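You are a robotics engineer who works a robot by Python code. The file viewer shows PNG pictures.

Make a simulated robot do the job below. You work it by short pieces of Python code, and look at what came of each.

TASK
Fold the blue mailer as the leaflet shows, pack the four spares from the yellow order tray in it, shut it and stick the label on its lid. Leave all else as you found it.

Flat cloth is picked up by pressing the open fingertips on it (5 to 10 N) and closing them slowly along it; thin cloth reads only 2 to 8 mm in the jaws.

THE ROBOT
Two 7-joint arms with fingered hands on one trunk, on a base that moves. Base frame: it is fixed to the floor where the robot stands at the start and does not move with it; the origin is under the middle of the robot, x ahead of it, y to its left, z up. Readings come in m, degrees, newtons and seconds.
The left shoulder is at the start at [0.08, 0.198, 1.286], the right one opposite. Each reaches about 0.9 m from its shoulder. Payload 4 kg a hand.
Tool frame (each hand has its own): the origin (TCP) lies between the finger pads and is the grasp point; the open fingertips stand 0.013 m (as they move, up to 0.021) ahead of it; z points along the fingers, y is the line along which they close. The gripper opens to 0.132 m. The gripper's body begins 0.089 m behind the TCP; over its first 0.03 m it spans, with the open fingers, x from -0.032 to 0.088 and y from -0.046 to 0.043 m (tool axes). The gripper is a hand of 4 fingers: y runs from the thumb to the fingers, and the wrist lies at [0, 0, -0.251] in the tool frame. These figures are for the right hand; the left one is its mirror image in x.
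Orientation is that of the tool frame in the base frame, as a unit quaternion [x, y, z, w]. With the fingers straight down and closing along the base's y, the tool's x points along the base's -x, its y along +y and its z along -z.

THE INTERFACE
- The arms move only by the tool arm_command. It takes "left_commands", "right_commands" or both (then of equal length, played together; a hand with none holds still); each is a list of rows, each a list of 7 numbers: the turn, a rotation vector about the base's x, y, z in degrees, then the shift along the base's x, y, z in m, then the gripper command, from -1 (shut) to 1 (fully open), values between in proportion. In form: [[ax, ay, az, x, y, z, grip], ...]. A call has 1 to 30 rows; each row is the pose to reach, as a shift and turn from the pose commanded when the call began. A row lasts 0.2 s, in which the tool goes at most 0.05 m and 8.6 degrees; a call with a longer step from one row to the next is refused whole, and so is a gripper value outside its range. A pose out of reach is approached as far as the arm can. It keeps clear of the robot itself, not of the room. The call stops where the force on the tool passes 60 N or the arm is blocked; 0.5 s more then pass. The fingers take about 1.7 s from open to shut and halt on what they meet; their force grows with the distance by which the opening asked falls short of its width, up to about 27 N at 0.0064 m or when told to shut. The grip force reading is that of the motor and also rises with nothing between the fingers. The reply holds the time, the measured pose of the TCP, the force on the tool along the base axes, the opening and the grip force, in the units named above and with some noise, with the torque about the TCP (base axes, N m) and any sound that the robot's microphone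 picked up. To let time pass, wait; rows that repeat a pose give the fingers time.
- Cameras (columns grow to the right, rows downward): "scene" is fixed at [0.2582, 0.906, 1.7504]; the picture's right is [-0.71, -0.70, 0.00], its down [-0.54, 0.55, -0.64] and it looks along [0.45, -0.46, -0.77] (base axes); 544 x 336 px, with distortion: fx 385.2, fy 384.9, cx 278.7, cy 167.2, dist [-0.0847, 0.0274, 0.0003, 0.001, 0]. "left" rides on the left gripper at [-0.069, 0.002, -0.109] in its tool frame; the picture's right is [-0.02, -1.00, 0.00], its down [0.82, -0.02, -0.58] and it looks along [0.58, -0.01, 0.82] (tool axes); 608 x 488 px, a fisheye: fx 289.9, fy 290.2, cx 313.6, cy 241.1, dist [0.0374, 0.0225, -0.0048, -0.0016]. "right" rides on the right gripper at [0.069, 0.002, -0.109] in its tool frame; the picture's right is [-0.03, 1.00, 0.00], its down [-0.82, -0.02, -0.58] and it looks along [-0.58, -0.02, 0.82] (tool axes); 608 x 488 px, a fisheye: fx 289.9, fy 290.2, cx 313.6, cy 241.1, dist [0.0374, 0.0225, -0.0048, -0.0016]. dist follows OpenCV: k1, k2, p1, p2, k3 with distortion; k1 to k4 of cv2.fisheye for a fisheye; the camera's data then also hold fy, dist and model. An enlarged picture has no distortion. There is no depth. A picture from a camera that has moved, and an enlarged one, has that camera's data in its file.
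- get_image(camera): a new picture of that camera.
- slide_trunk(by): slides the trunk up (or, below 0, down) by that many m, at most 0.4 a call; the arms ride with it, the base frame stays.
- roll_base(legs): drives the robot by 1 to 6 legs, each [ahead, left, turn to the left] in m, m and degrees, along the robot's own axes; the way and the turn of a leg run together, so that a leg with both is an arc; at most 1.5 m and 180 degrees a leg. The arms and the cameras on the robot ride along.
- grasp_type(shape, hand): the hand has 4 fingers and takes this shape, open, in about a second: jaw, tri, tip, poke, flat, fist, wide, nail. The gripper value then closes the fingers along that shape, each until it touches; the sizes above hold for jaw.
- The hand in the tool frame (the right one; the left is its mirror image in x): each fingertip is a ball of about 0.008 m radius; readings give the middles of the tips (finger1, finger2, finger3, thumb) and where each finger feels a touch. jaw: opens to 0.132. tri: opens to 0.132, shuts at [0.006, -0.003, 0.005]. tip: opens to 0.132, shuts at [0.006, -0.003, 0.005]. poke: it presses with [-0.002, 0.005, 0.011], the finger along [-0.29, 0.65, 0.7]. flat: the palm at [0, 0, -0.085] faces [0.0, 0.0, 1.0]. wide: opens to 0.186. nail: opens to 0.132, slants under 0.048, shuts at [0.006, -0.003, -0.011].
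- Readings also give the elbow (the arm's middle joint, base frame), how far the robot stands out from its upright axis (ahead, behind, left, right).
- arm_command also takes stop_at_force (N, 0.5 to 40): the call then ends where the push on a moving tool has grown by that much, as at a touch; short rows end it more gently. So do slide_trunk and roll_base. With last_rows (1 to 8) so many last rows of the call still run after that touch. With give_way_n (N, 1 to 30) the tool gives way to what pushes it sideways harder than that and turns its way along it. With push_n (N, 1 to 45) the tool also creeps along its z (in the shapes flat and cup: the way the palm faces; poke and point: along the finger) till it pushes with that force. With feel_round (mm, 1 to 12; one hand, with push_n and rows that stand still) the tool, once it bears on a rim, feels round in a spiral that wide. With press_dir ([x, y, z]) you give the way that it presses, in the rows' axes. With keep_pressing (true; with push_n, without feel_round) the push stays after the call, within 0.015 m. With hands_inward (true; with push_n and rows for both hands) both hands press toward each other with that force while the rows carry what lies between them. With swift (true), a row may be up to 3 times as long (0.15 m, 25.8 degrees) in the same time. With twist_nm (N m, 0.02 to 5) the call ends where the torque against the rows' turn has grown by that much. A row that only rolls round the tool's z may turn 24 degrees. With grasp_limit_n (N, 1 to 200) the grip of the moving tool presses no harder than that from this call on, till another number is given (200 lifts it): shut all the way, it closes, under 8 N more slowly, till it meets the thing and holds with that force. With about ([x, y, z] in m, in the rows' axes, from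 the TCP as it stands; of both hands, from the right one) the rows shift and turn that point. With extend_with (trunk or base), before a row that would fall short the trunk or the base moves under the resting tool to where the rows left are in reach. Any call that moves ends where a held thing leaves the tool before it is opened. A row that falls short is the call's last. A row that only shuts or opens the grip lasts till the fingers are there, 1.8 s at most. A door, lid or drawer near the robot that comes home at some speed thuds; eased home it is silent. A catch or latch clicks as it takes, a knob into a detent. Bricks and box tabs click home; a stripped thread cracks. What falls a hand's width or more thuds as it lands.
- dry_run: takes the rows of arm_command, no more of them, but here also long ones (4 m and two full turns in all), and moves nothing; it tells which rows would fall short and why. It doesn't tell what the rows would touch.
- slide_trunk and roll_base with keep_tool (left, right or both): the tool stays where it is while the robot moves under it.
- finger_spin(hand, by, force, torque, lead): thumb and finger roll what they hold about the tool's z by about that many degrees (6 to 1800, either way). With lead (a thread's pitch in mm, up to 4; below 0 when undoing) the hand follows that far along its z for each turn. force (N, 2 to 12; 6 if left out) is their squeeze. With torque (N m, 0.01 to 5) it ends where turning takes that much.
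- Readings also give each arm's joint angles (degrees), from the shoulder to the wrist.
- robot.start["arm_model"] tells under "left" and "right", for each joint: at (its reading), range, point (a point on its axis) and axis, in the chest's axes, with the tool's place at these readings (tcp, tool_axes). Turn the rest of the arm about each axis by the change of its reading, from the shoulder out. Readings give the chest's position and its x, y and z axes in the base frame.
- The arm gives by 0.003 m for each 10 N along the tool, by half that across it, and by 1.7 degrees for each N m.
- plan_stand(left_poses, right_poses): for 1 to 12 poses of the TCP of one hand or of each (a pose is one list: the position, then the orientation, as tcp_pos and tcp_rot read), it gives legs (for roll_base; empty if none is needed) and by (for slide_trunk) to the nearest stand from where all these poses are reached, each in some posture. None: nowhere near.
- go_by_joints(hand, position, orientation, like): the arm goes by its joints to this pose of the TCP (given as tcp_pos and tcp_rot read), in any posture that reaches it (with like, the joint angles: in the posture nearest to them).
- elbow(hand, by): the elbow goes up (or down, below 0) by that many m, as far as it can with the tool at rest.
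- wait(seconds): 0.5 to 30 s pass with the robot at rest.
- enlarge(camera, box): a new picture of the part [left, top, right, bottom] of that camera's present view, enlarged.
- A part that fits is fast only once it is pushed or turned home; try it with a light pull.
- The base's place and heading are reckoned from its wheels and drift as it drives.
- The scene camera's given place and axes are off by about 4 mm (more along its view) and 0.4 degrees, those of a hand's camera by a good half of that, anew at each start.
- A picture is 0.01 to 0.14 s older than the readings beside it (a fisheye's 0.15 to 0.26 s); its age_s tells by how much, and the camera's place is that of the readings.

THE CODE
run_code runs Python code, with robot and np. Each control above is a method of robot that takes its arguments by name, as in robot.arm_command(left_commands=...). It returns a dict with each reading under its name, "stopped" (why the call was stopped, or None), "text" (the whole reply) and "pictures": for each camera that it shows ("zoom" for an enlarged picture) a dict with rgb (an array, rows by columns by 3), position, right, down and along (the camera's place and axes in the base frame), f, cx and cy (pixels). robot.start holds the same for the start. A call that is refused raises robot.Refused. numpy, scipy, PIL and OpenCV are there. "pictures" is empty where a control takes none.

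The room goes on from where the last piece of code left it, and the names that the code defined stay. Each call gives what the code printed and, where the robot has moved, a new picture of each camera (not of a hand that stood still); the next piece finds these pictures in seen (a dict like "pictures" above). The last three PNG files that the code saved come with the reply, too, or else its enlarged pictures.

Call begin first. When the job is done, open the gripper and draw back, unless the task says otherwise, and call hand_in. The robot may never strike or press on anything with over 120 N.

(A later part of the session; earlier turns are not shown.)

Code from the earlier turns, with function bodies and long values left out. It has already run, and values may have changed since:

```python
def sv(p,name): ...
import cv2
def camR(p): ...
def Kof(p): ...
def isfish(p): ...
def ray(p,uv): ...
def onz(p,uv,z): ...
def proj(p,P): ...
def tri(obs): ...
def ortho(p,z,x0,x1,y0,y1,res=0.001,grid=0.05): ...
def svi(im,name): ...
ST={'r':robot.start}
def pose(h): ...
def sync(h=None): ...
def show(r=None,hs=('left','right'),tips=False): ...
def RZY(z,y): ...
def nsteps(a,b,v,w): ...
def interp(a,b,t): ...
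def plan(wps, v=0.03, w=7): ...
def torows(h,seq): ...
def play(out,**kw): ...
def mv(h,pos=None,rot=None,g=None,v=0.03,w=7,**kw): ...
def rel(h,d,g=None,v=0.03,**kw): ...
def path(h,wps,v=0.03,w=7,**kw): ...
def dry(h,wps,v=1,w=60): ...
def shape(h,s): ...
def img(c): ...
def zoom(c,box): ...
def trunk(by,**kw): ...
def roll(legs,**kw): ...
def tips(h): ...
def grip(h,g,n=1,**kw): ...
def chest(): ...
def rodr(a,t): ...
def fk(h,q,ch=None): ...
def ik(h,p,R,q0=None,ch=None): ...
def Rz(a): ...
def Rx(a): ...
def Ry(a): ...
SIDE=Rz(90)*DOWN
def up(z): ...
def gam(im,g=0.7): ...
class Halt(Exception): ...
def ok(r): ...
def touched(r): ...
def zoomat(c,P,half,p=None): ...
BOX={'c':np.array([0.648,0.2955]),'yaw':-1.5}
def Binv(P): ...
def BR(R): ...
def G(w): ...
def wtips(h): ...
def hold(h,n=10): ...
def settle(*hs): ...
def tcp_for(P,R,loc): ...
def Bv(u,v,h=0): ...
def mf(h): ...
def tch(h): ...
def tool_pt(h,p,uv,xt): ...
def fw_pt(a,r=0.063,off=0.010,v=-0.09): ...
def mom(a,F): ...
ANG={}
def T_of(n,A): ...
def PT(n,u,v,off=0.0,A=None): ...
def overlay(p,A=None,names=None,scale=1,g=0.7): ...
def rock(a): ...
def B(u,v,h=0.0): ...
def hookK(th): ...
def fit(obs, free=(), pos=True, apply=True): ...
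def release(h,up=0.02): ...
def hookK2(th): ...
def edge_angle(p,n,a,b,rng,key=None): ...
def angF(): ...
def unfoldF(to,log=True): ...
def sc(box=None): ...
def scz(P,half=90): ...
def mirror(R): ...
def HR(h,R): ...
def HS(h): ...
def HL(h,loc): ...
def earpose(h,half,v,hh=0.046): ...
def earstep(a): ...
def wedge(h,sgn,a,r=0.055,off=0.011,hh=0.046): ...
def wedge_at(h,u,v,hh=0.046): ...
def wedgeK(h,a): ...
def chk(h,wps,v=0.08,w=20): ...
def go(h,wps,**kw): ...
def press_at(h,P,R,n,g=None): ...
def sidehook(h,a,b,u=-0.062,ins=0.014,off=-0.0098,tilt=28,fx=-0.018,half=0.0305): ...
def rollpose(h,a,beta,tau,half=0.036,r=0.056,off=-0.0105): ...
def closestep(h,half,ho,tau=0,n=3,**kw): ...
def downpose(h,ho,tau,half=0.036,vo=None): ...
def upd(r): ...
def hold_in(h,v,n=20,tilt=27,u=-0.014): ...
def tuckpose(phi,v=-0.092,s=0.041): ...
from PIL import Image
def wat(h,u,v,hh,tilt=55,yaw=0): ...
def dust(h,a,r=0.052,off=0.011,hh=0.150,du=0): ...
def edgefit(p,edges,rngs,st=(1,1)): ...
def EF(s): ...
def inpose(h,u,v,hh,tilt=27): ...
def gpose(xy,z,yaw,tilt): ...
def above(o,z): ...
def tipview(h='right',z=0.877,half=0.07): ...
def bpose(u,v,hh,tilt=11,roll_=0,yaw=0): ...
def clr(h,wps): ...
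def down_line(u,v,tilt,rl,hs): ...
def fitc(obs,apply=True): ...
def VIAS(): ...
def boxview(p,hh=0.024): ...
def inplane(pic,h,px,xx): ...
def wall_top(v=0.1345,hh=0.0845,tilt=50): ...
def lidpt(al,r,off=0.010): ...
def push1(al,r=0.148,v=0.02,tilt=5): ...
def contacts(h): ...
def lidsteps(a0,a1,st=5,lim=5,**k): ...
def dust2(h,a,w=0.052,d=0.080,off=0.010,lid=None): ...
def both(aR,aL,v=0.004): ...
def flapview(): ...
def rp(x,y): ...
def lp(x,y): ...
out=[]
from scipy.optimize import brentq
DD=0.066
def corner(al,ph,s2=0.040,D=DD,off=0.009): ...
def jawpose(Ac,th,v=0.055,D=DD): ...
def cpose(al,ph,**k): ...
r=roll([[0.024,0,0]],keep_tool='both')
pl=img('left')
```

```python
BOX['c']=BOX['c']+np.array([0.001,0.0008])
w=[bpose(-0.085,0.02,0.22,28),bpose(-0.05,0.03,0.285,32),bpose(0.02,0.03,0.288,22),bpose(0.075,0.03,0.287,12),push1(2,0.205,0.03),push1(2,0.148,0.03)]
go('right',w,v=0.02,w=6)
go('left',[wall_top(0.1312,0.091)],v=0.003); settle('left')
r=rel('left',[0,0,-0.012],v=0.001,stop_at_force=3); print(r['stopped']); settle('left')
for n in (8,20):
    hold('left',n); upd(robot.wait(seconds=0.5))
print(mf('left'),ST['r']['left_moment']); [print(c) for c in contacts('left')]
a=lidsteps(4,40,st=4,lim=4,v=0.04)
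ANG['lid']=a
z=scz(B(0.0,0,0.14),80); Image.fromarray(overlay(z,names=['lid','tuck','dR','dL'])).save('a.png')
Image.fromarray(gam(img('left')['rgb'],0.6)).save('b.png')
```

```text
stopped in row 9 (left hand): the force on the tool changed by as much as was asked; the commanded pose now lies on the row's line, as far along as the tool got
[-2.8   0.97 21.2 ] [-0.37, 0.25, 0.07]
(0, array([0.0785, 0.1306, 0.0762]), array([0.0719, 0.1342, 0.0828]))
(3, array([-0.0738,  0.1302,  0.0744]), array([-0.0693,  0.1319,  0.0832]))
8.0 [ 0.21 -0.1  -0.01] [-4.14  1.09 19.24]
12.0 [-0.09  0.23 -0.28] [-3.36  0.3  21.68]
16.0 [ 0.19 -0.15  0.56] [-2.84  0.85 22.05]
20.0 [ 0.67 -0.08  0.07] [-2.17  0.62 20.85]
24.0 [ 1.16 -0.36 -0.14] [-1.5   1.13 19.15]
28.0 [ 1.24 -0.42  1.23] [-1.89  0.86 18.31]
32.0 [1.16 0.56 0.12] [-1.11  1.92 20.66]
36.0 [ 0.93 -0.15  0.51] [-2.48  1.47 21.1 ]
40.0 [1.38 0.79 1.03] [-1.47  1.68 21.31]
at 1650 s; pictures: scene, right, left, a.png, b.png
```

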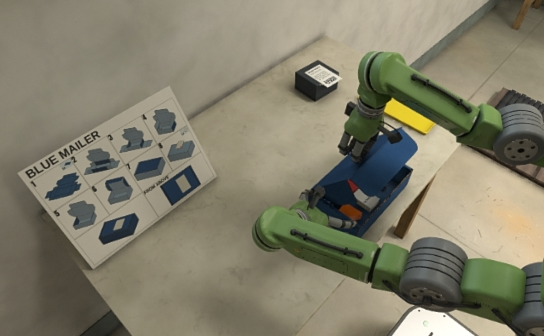

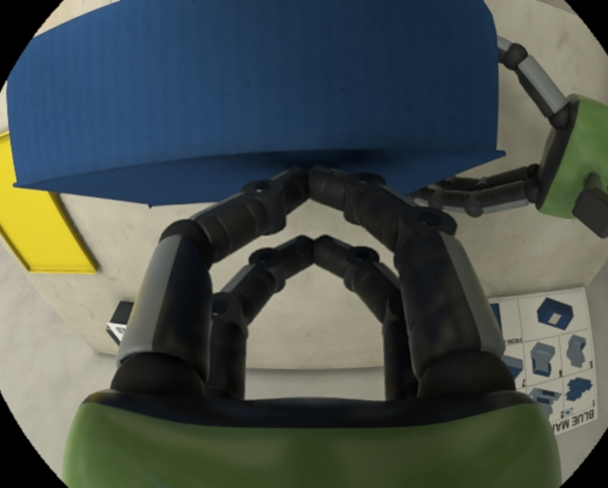

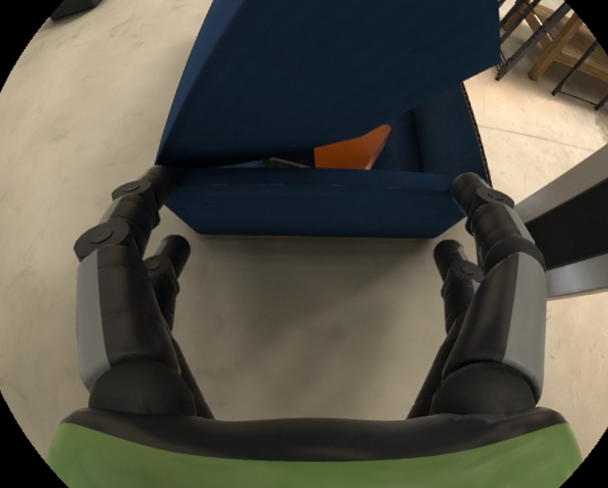

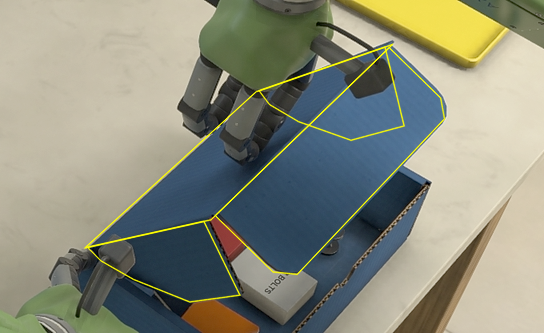

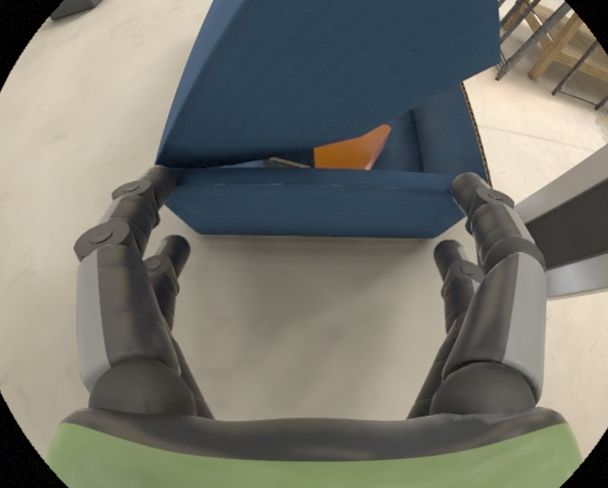

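```python
a=lidsteps(40,76,st=6,lim=4,v=0.04)
ANG['lid']=a
print(mf('left')); [print(c) for c in contacts('left')]
z=scz(B(0.0,0,0.10),80); Image.fromarray(overlay(z,names=['lid','tuck','dR','dL'])).save('a.png')
Image.fromarray(overlay(img('left'),scale=1.5,names=['lid','tuck','dL','F'],g=0.6)).save('b.png')
```

```text
46.0 [ 1.07 -0.03  1.13] [-0.97  1.2  20.47]
52.0 [ 0.85 -0.23  0.89] [-1.21  1.86 21.08]
58.0 [0.81 0.33 1.06] [-1.57  1.23 20.04]
64.0 [0.49 0.15 1.1 ] [-1.03  1.45 20.51]
70.0 [ 0.37 -0.3   1.08] [-1.03  2.14 20.65]
76.0 [0.66 0.28 1.17] [-1.14  1.61 19.87]
[-1.14  1.61 19.87]
(0, array([0.0781, 0.1303, 0.0771]), array([0.0721, 0.1331, 0.0844]))
(3, array([-0.0741,  0.1298,  0.0768]), array([-0.0684,  0.1332,  0.085 ]))
at 1660 s; pictures: scene, right, a.png, b.png
```

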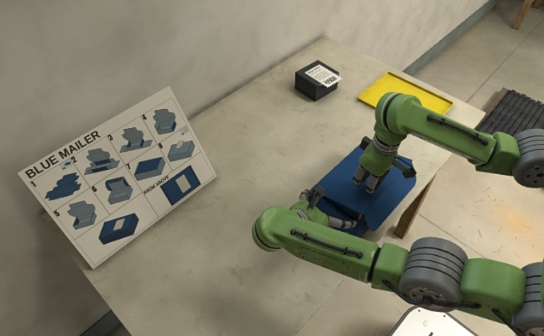

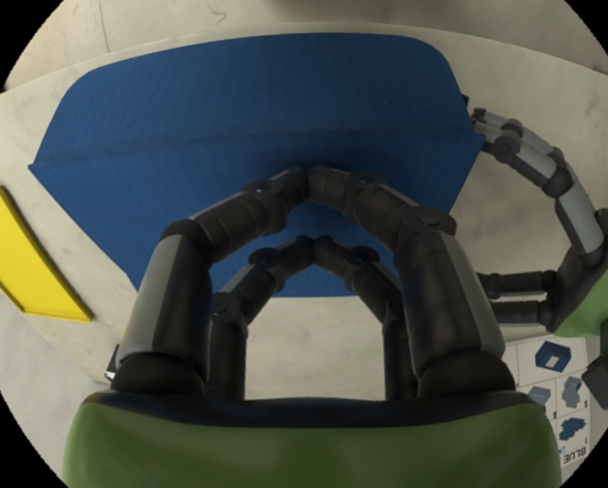

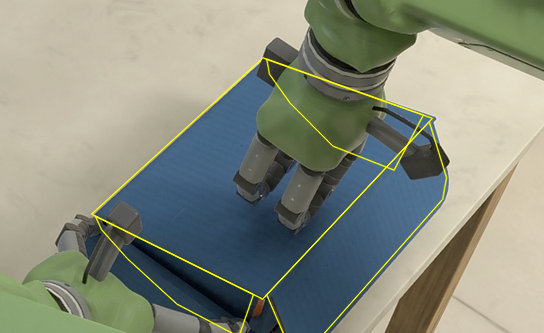

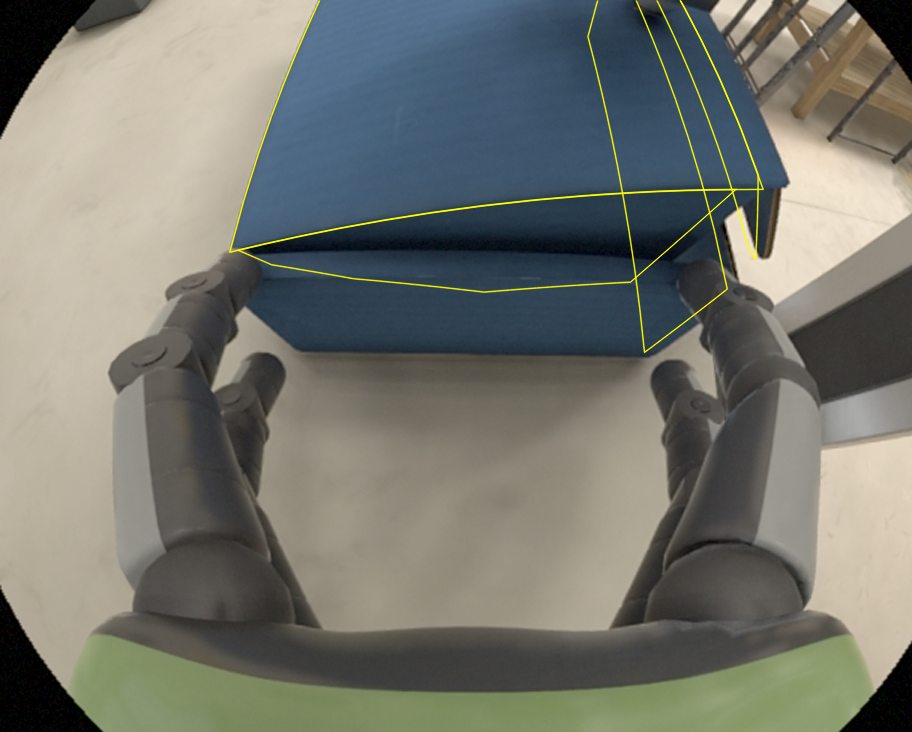

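```python
ok(path('right',[push1(a_,v=0.04) for a_ in (70,64,58,52,46,40)],v=0.008,w=3)); settle('right'); print(mf('right'))
go('right',[bpose(-0.01,0.045,0.235,14)],v=0.015)
go('right',[bpose(-0.035,0.05,0.24,18,0,45)+(G(0.05),),jawpose(np.array([-0.012,0.235]),20)],v=0.015,w=7); settle('right'); upd(robot.wait(seconds=0.5))
z=scz(B(-0.02,0.03,0.14),70); pl=img('left'); pr=img('right')
r=edgefit(z,[('lid',(0.2,0.119),(0.32,0.119)),('lid',(0.325,0.02),(0.325,0.119)),('tuck',(0.393,-0.1),(0.393,0.1)),('tuck',(0.33,0.114),(0.38,0.113))],{'lid':(40,66),'tuck':(55,90)},(0.5,1)); print(r); ANG.update(r[0])
Image.fromarray(overlay(z,names=['lid','tuck','dL'])).save('a.png')
Image.fromarray(overlay(pr,scale=1.5,names=['lid','tuck','F'],g=0.6)).save('b.png'); print(mf('left')); [print(c) for c in contacts('left')]
```

```text
[-0.1  -0.01 -0.52]
({'lid': 56.0, 'tuck': 66.0}, 206, 62)
[-1.34  1.71 20.16]
(0, array([0.0784, 0.13  , 0.0774]), array([0.0723, 0.1327, 0.0845]))
(3, array([-0.0737,  0.1304,  0.077 ]), array([-0.0674,  0.1334,  0.0843]))
at 1669 s; pictures: scene, right, a.png, b.png
```

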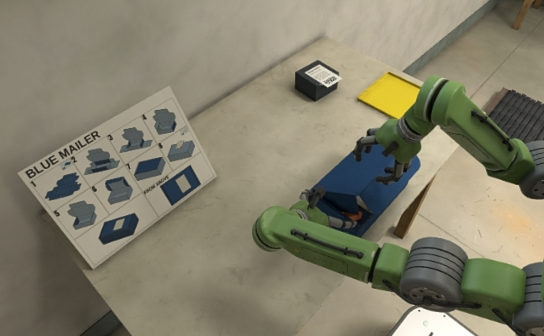

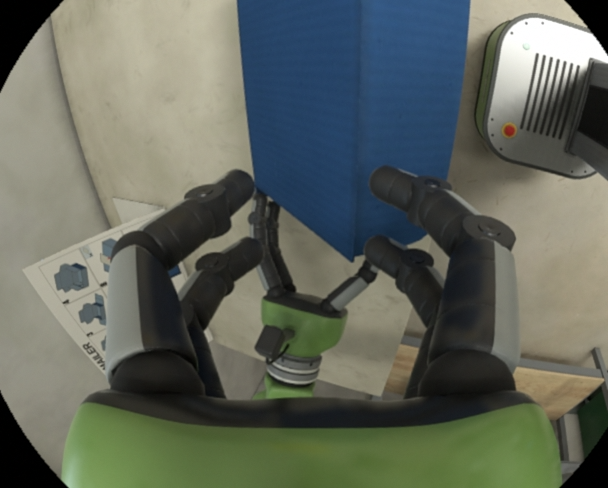

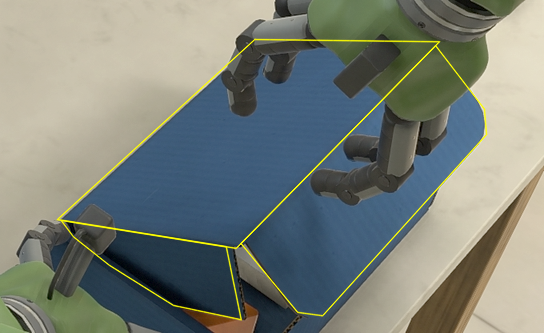

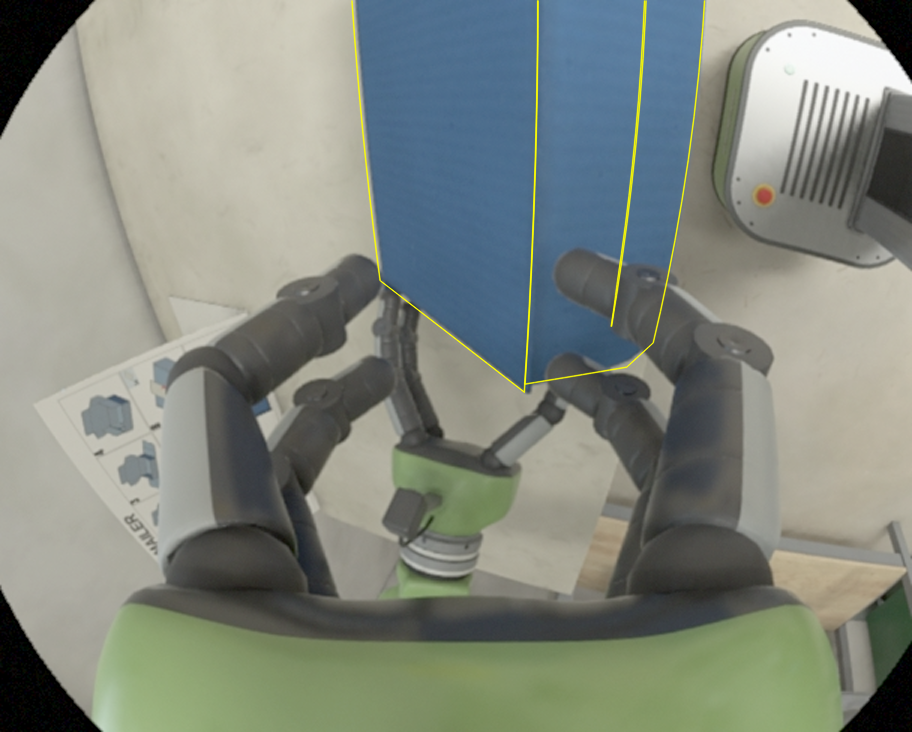

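```python
def cpose(al,ph,gapA=0.0,**k):
    Ac,Bc,s1,th=corner(al,ph,**k); th2=th+np.degrees(gapA/DD); t=np.radians(th2)
    Ac=Bc+DD*np.array([np.cos(t),np.sin(t)]); return jawpose(Ac,th2)
W=[cpose(56,64,0.003),cpose(55,76,0.003),cpose(55,86,0.003),cpose(55,96,0.002),cpose(56,105,0.001)]
p0,R0=W[0]; pre=(p0-R0.apply([0,0,0.02]),R0)
print(dry('right',[pre]+W+[cpose(64,105),cpose(71,104)]))
go('right',[pre],v=0.012,w=5)
for k,w_ in enumerate(W):
    ok(path('right',[w_],v=0.003,w=2)); settle('right'); f=mf('right'); print(k,f,tch('right'),mf('left'))
    if np.linalg.norm(f)>9: break
z=scz(B(-0.02,0.03,0.12),60); pl=img('left'); pr=img('right')
r=edgefit(z,[('lid',(0.2,0.119),(0.32,0.119)),('dL',(0.295,0.186),(0.317,0.119)),('tuck',(0.33,0.114),(0.38,0.113))],{'lid':(45,75),'tuck':(75,115)},(0.5,1)); print(r); ANG.update(r[0])
Image.fromarray(overlay(z,names=['lid','tuck','dL','F'])).save('a.png')
Image.fromarray(overlay(pr,scale=1.5,names=['lid','tuck','F'],g=0.6)).save('b.png'); Image.fromarray(overlay(pl,scale=1.5,names=['lid','tuck','F'],g=0.6)).save('c.png'); [print(c) for c in contacts('left')]
```

```text
every row is in reach
right fingertips at the last pose, as now bent (base frame): [[0.471, 0.307, 0.944], [0.471, 0.343, 0.944], [0.527, 0.344, 0.978], [0.528, 0.308, 0.978]]
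0 [0.29 0.1  0.08] None [-0.76  1.36 19.93]
1 [-1.53 -0.12  0.68] [[0.017, 0.0317, 0.0143], [-0.0188, 0.0338, 0.0138], None, None] [ 0.08  1.37 19.46]
2 [-2.56 -0.21  1.37] [[0.0182, 0.0309, 0.0124], [-0.0194, 0.0319, 0.0127], None, None] [ 0.65  1.4  19.53]
3 [-3.96  1.13  1.93] [[0.0172, 0.0288, 0.01], [-0.0179, 0.0288, 0.01], None, None] [ 1.41  0.99 18.83]
4 [-4.11 -1.51  2.14] [[0.0174, 0.0268, 0.0088], [-0.018, 0.0273, 0.0093], None, None] [ 1.34  1.57 18.33]
({'lid': 58.0, 'tuck': 102.0}, 200, 67)
(0, array([0.0789, 0.1299, 0.0775]), array([0.0733, 0.133 , 0.0847]))
(3, array([-0.0727,  0.1304,  0.0773]), array([-0.0678,  0.1331,  0.0855]))
at 1679 s; pictures: scene, right, a.png, b.png, c.png
```

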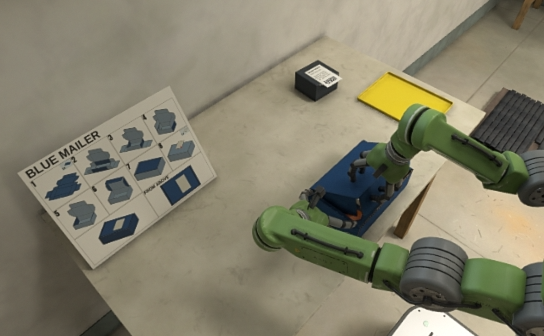

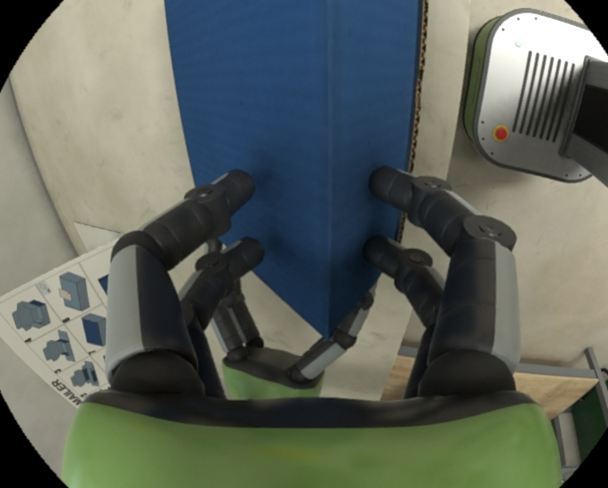

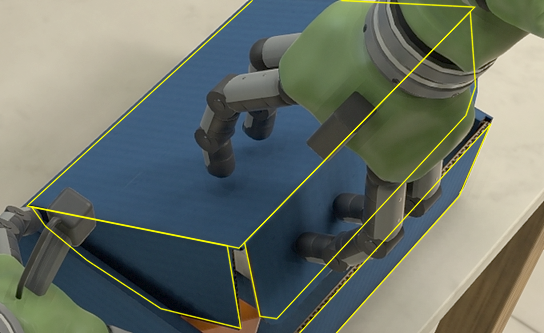

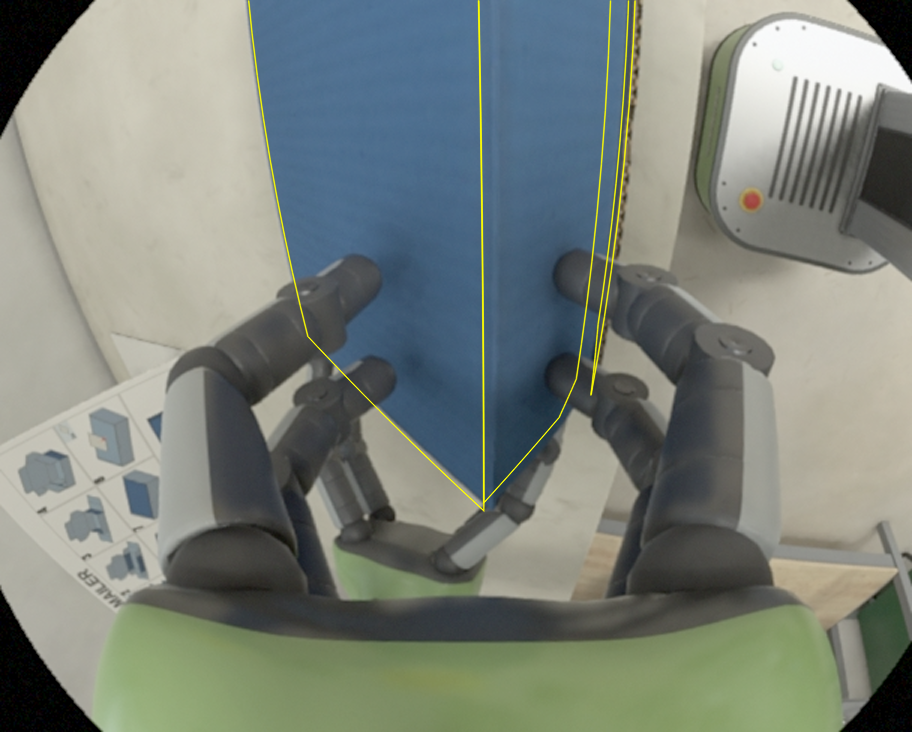

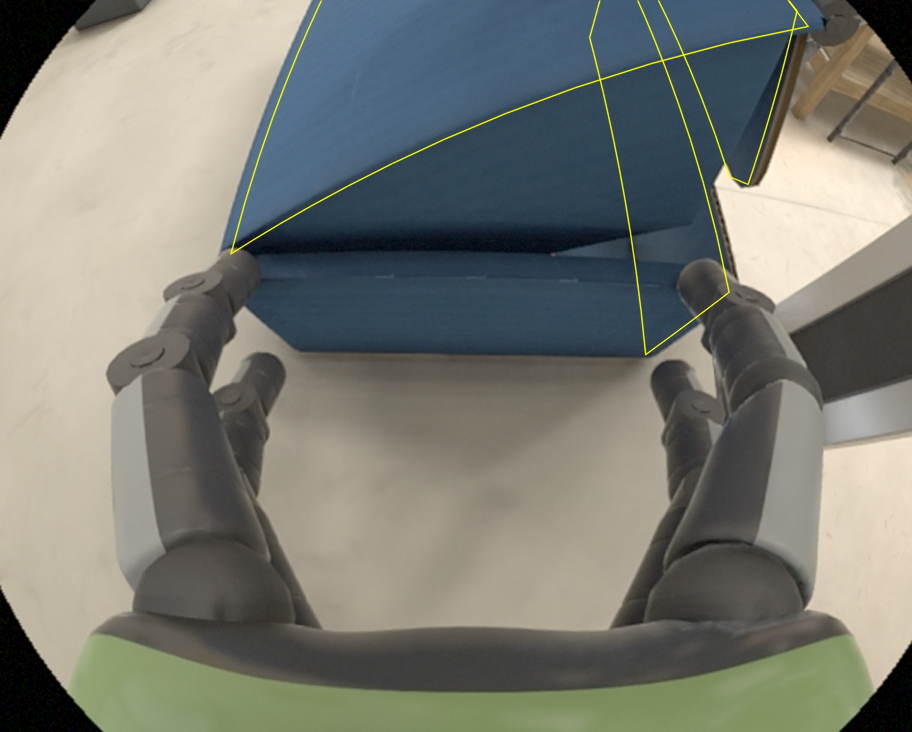

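```python
for a_,p_ in ((58,107),(61,107),(64,107),(67,107),(70,106)):
    ok(path('right',[cpose(a_,p_,0.0)],v=0.003,w=2)); settle('right'); f=mf('right'); print(a_,f,[t is not None for t in tch('right')],mf('left'))
    if np.linalg.norm(f)>8: break
z=scz(B(-0.02,0.03,0.10),60); pl=img('left'); pr=img('right')
ANG.update(lid=a_,tuck=102)
Image.fromarray(np.vstack([gam(z['rgb'],0.7),overlay(z,names=['lid','tuck','F'])])).save('a.png')
Image.fromarray(cv2.resize(gam(pr['rgb'],0.6),None,fx=1.5,fy=1.5)).save('b.png'); Image.fromarray(cv2.resize(gam(pl['rgb'],0.6),None,fx=1.5,fy=1.5)).save('c.png'); [print(c) for c in contacts('left')]; print(Binv(wtips('right')))
```

```text
58 [-4.32 -2.41  2.23] [True, True, False, False] [ 1.95  1.9  20.99]
61 [-3.46 -2.41  1.67] [True, True, False, False] [ 1.62  1.08 20.5 ]
64 [-2.48 -0.05  1.31] [True, True, False, False] [ 1.7   1.37 18.95]
67 [-4.04 -0.77  1.54] [True, True, False, False] [ 1.66  1.22 20.  ]
70 [-2.6   0.27  1.37] [True, True, False, False] [ 1.8   1.1  19.48]
(0, array([0.0787, 0.1302, 0.0773]), array([0.0723, 0.1327, 0.0845]))
(3, array([-0.0734,  0.1286,  0.0777]), array([-0.0675,  0.1314,  0.0841]))
[[-0.0796  0.039   0.0952]
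 [-0.0796  0.075   0.0951]
 [-0.0233  0.0756  0.1283]
 [-0.0234  0.039   0.1274]]
at 1687 s; pictures: scene, right, a.png, b.png, c.png
```

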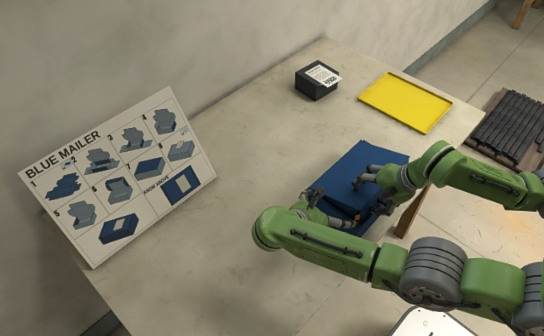

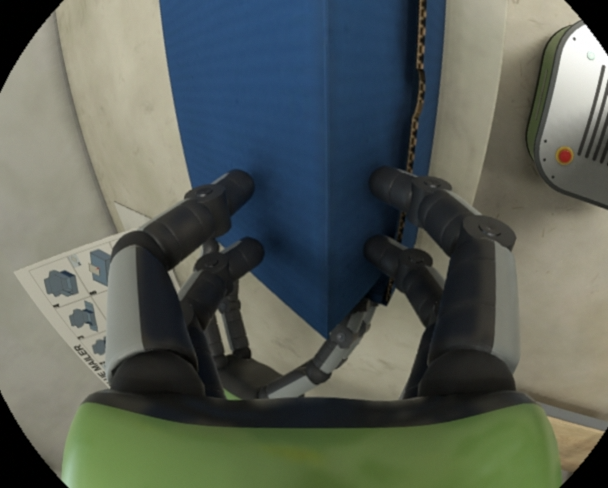

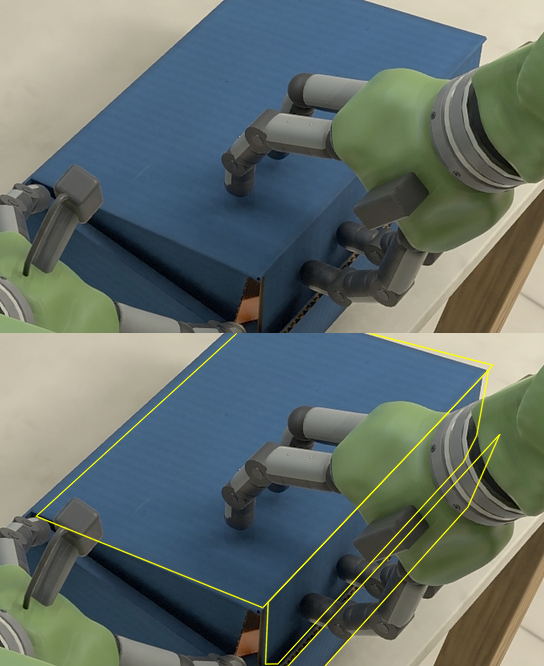

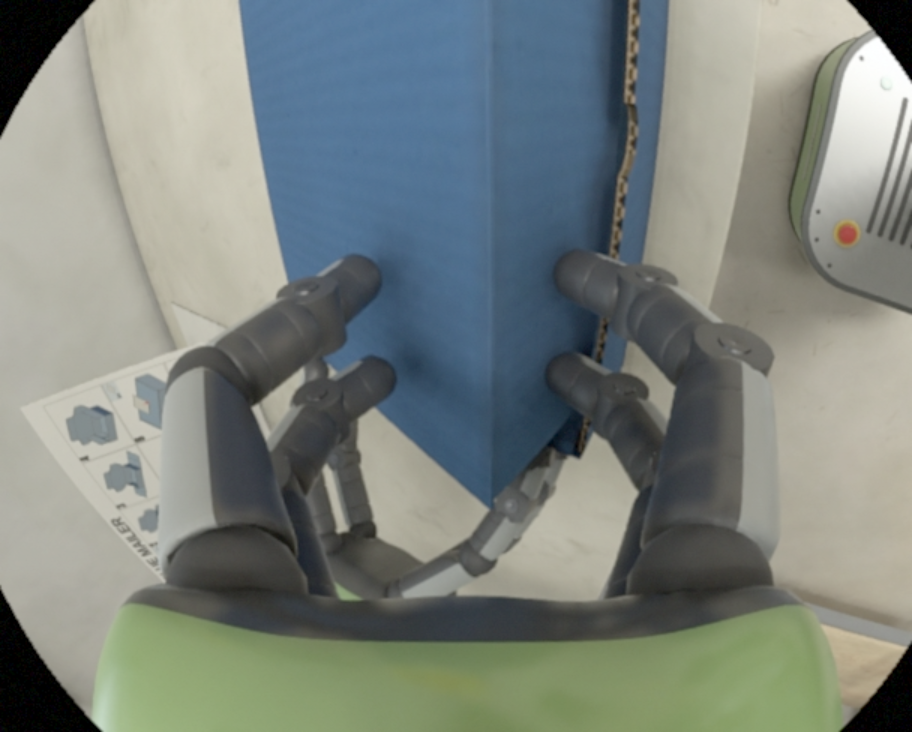

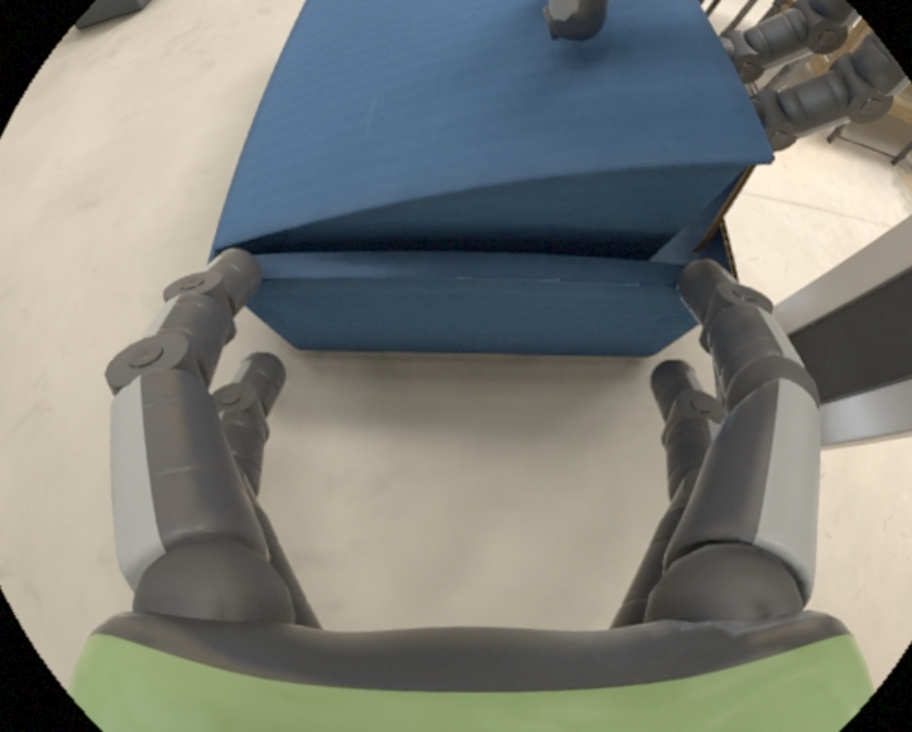

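```python
ok(path('right',[cpose(72,105)],v=0.002,w=2)); settle('right'); print(mf('right'))
for al,r_,th in ((74,0.128,29),(76,0.136,25),(80,0.141,20),(84,0.143,18),(87,0.143,16)):
    ok(path('right',[jawpose(lidpt(al,r_,0.009),th)],v=0.003,w=2)); settle('right'); f=mf('right'); print(al,f,[t is not None for t in (tch('right') or [])],mf('left'))
    if np.linalg.norm(f)>9: break
z=scz(B(-0.02,0.03,0.08),60); pl=img('left'); pr=img('right')
Image.fromarray(gam(z['rgb'],0.7)).save('a.png')
Image.fromarray(cv2.resize(gam(pr['rgb'],0.6),None,fx=1.5,fy=1.5)).save('b.png'); Image.fromarray(cv2.resize(gam(pl['rgb'],0.6),None,fx=1.5,fy=1.5)).save('c.png'); [print(c) for c in contacts('right')]
```

```text
[-2.34  1.32  0.82]
74 [-0.05  0.38  0.04] [] [ 0.31  1.32 20.47]
76 [ 1.47 -0.48  1.68] [False, False, True, True] [-0.3   1.   20.36]
80 [ 0.44 -0.46  1.63] [False, False, True, True] [ 0.43  1.36 20.63]
84 [ 0.35 -0.45  0.58] [False, False, True, False] [ 0.57  0.95 20.51]
87 [ 0.75 -0.1   0.95] [False, False, True, False] [ 0.97  1.21 20.81]
(2, array([-0.0529,  0.0716,  0.0855]), array([-0.0553,  0.0723,  0.0938]))
at 1696 s; pictures: scene, right, a.png, b.png, c.png
```

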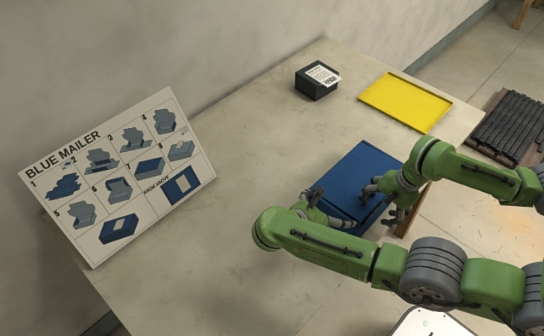

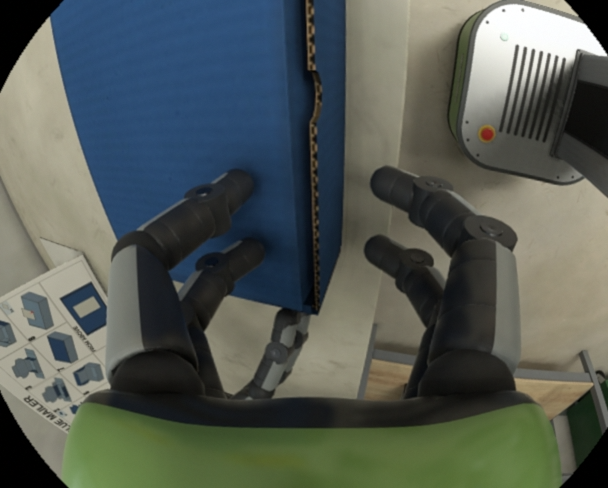

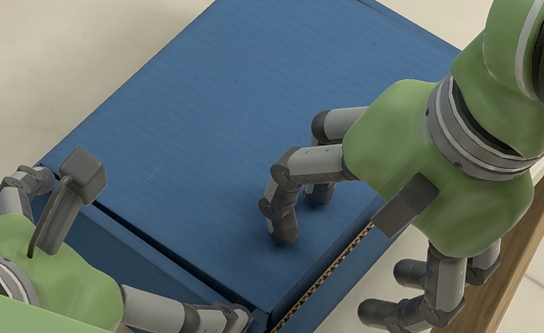

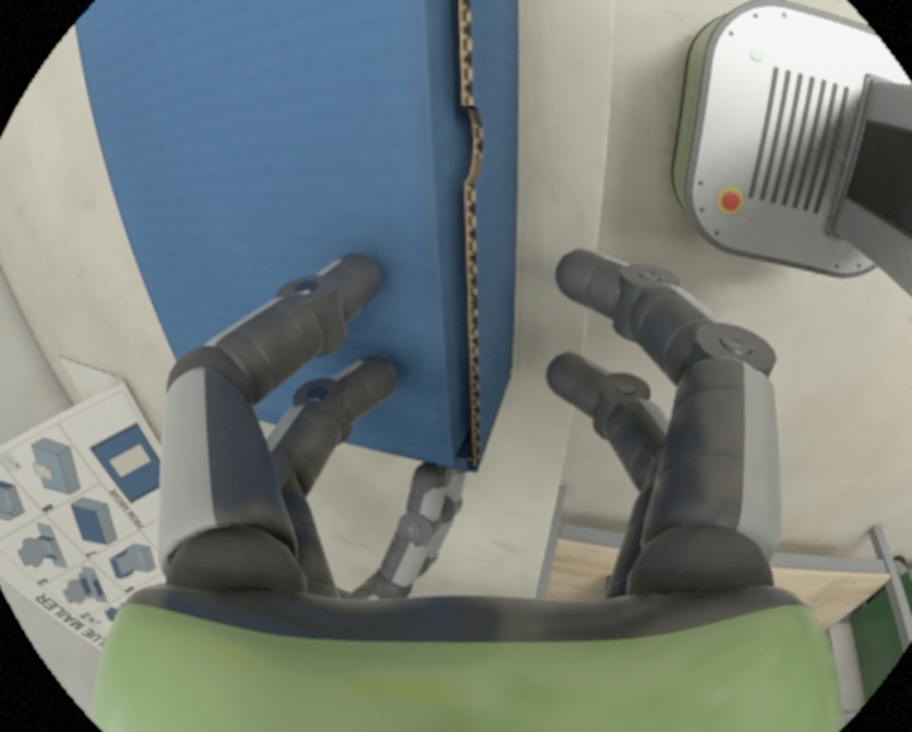

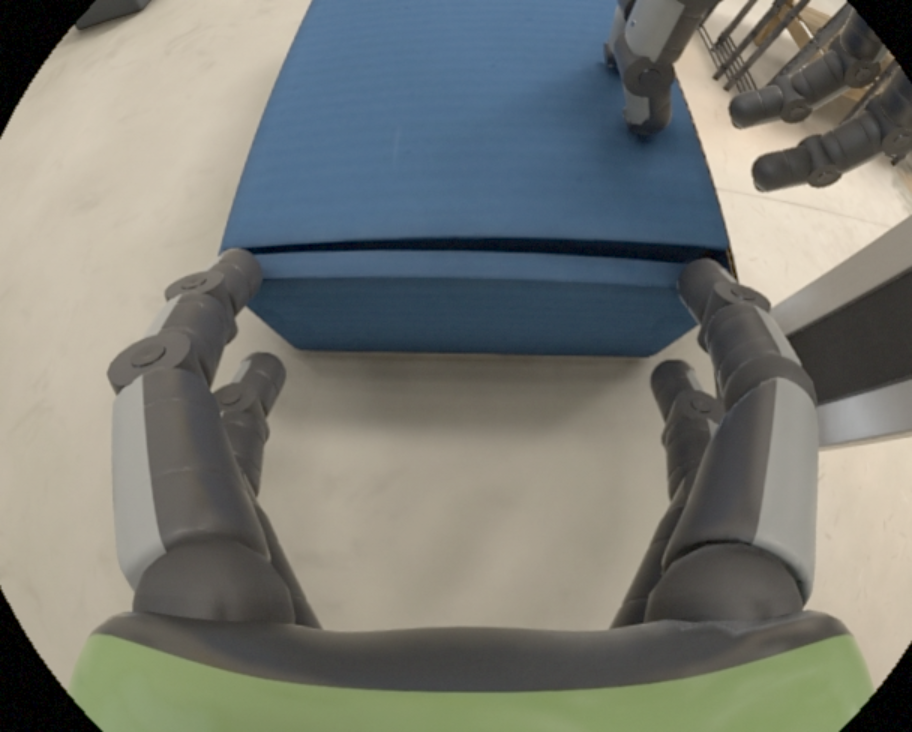

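```python
r=rel('right',[0,0,-0.018],v=0.001,stop_at_force=6); print(r['stopped']); settle('right'); print(mf('right')); [print(c) for c in contacts('right')]
z=scz(B(-0.02,0.03,0.08),60); Image.fromarray(gam(z['rgb'],0.7)).save('a.png')
upd(robot.wait(seconds=2)); print(mf('right'))
for k in range(4):
    ok(rel('right',[0,0,0.003],v=0.001)); settle('right'); print(mf('right'),contacts('right'))
ok(rel('right',[0,0,0.03],v=0.006)); upd(robot.wait(seconds=2))
z=scz(B(-0.02,0.03,0.08),60); Image.fromarray(gam(z['rgb'],0.7)).save('b.png'); Image.fromarray(cv2.resize(gam(img('left')['rgb'],0.6),None,fx=1.5,fy=1.5)).save('c.png')
```

```text
stopped in row 17 (right hand): the force on the tool changed by as much as was asked; the commanded pose now lies on the row's line, as far along as the tool got
[ 0.11 -0.03  1.81]
(2, array([-0.0522,  0.0724,  0.0731]), array([-0.0555,  0.0719,  0.0821]))
[0.63 0.2  2.08]
[ 0.09 -0.25  0.36] []
[ 0.14 -0.13  0.35] []
[ 0.14 -0.35  0.13] []
[-0.05  0.16  0.04] []
at 1712 s; pictures: scene, right, a.png, b.png, c.png
```

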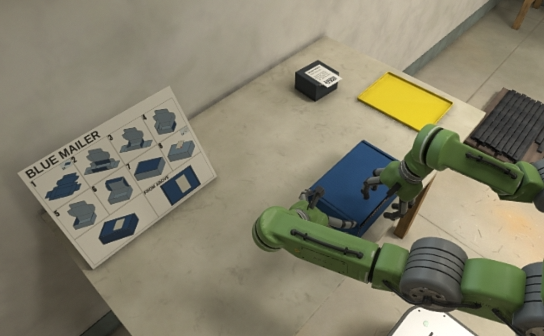

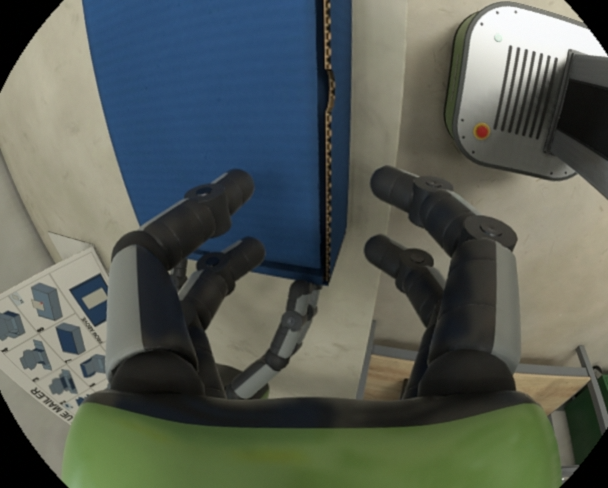

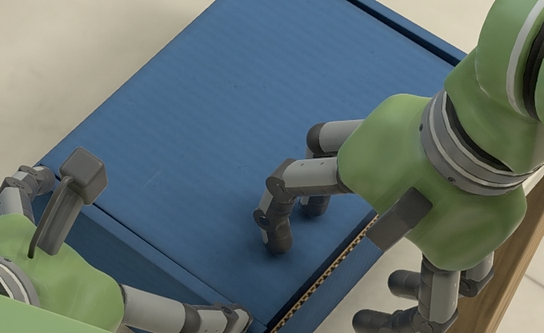

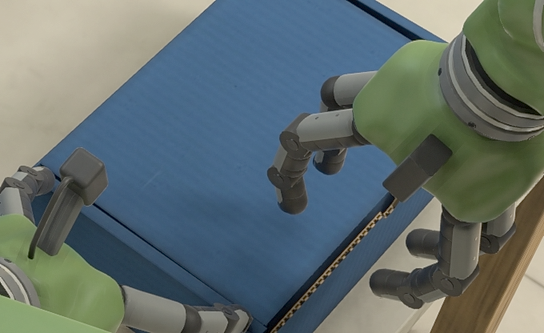

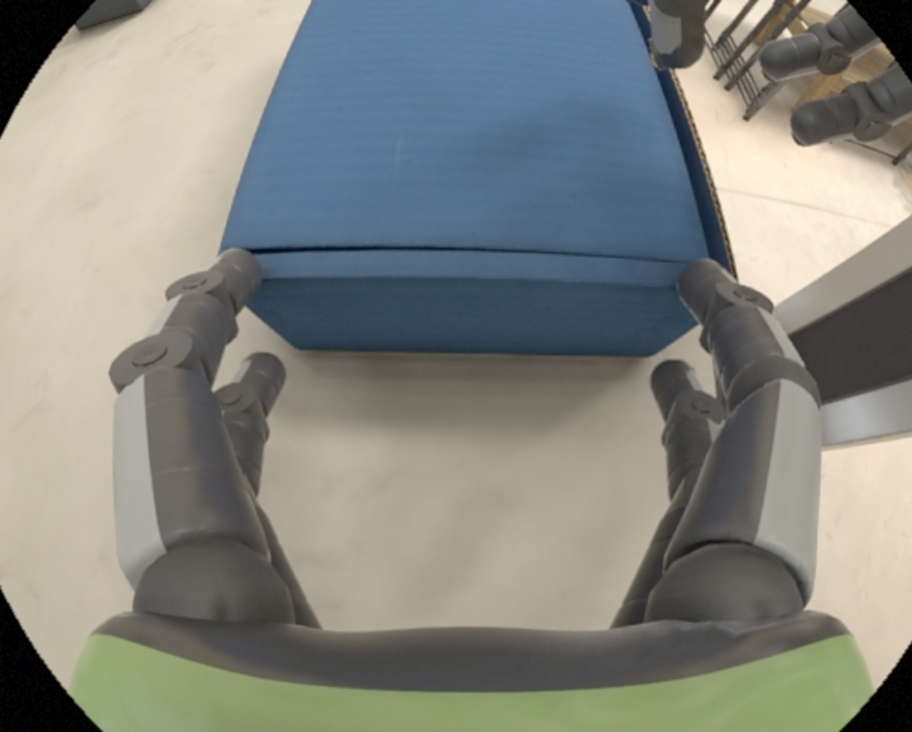

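```python
for n in (10,3):
    hold('left',n); upd(robot.wait(seconds=0.5)); print(mf('left'))
release('left',0.015)
go('left',[wall_top(0.17,0.13),wat('left',0.0,0.26,0.17,45,-10)],v=0.02)
go('right',[bpose(-0.03,0.0,0.20,14,0,45)+(1,),bpose(-0.02,-0.02,0.19,6)],v=0.02); settle('right'); upd(robot.wait(seconds=0.5))
ANG.update(lid=92,tuck=86)
pr=img('right'); Image.fromarray(overlay(pr,scale=1.6,names=['lid','sR','sL','F'])).save('a.png')
z=scz(B(0.0,0.0,0.05),55); Image.fromarray(gam(z['rgb'],0.7)).save('b.png')
z=scz(np.array([0.97,-0.01,0.92]),36); Image.fromarray(gam(z['rgb'],0.7)).save('c.png')
```

```text
[ 0.18  1.42 10.53]
[1.3  1.45 3.52]
at 1724 s; pictures: scene, right, left, a.png, b.png, c.png
```

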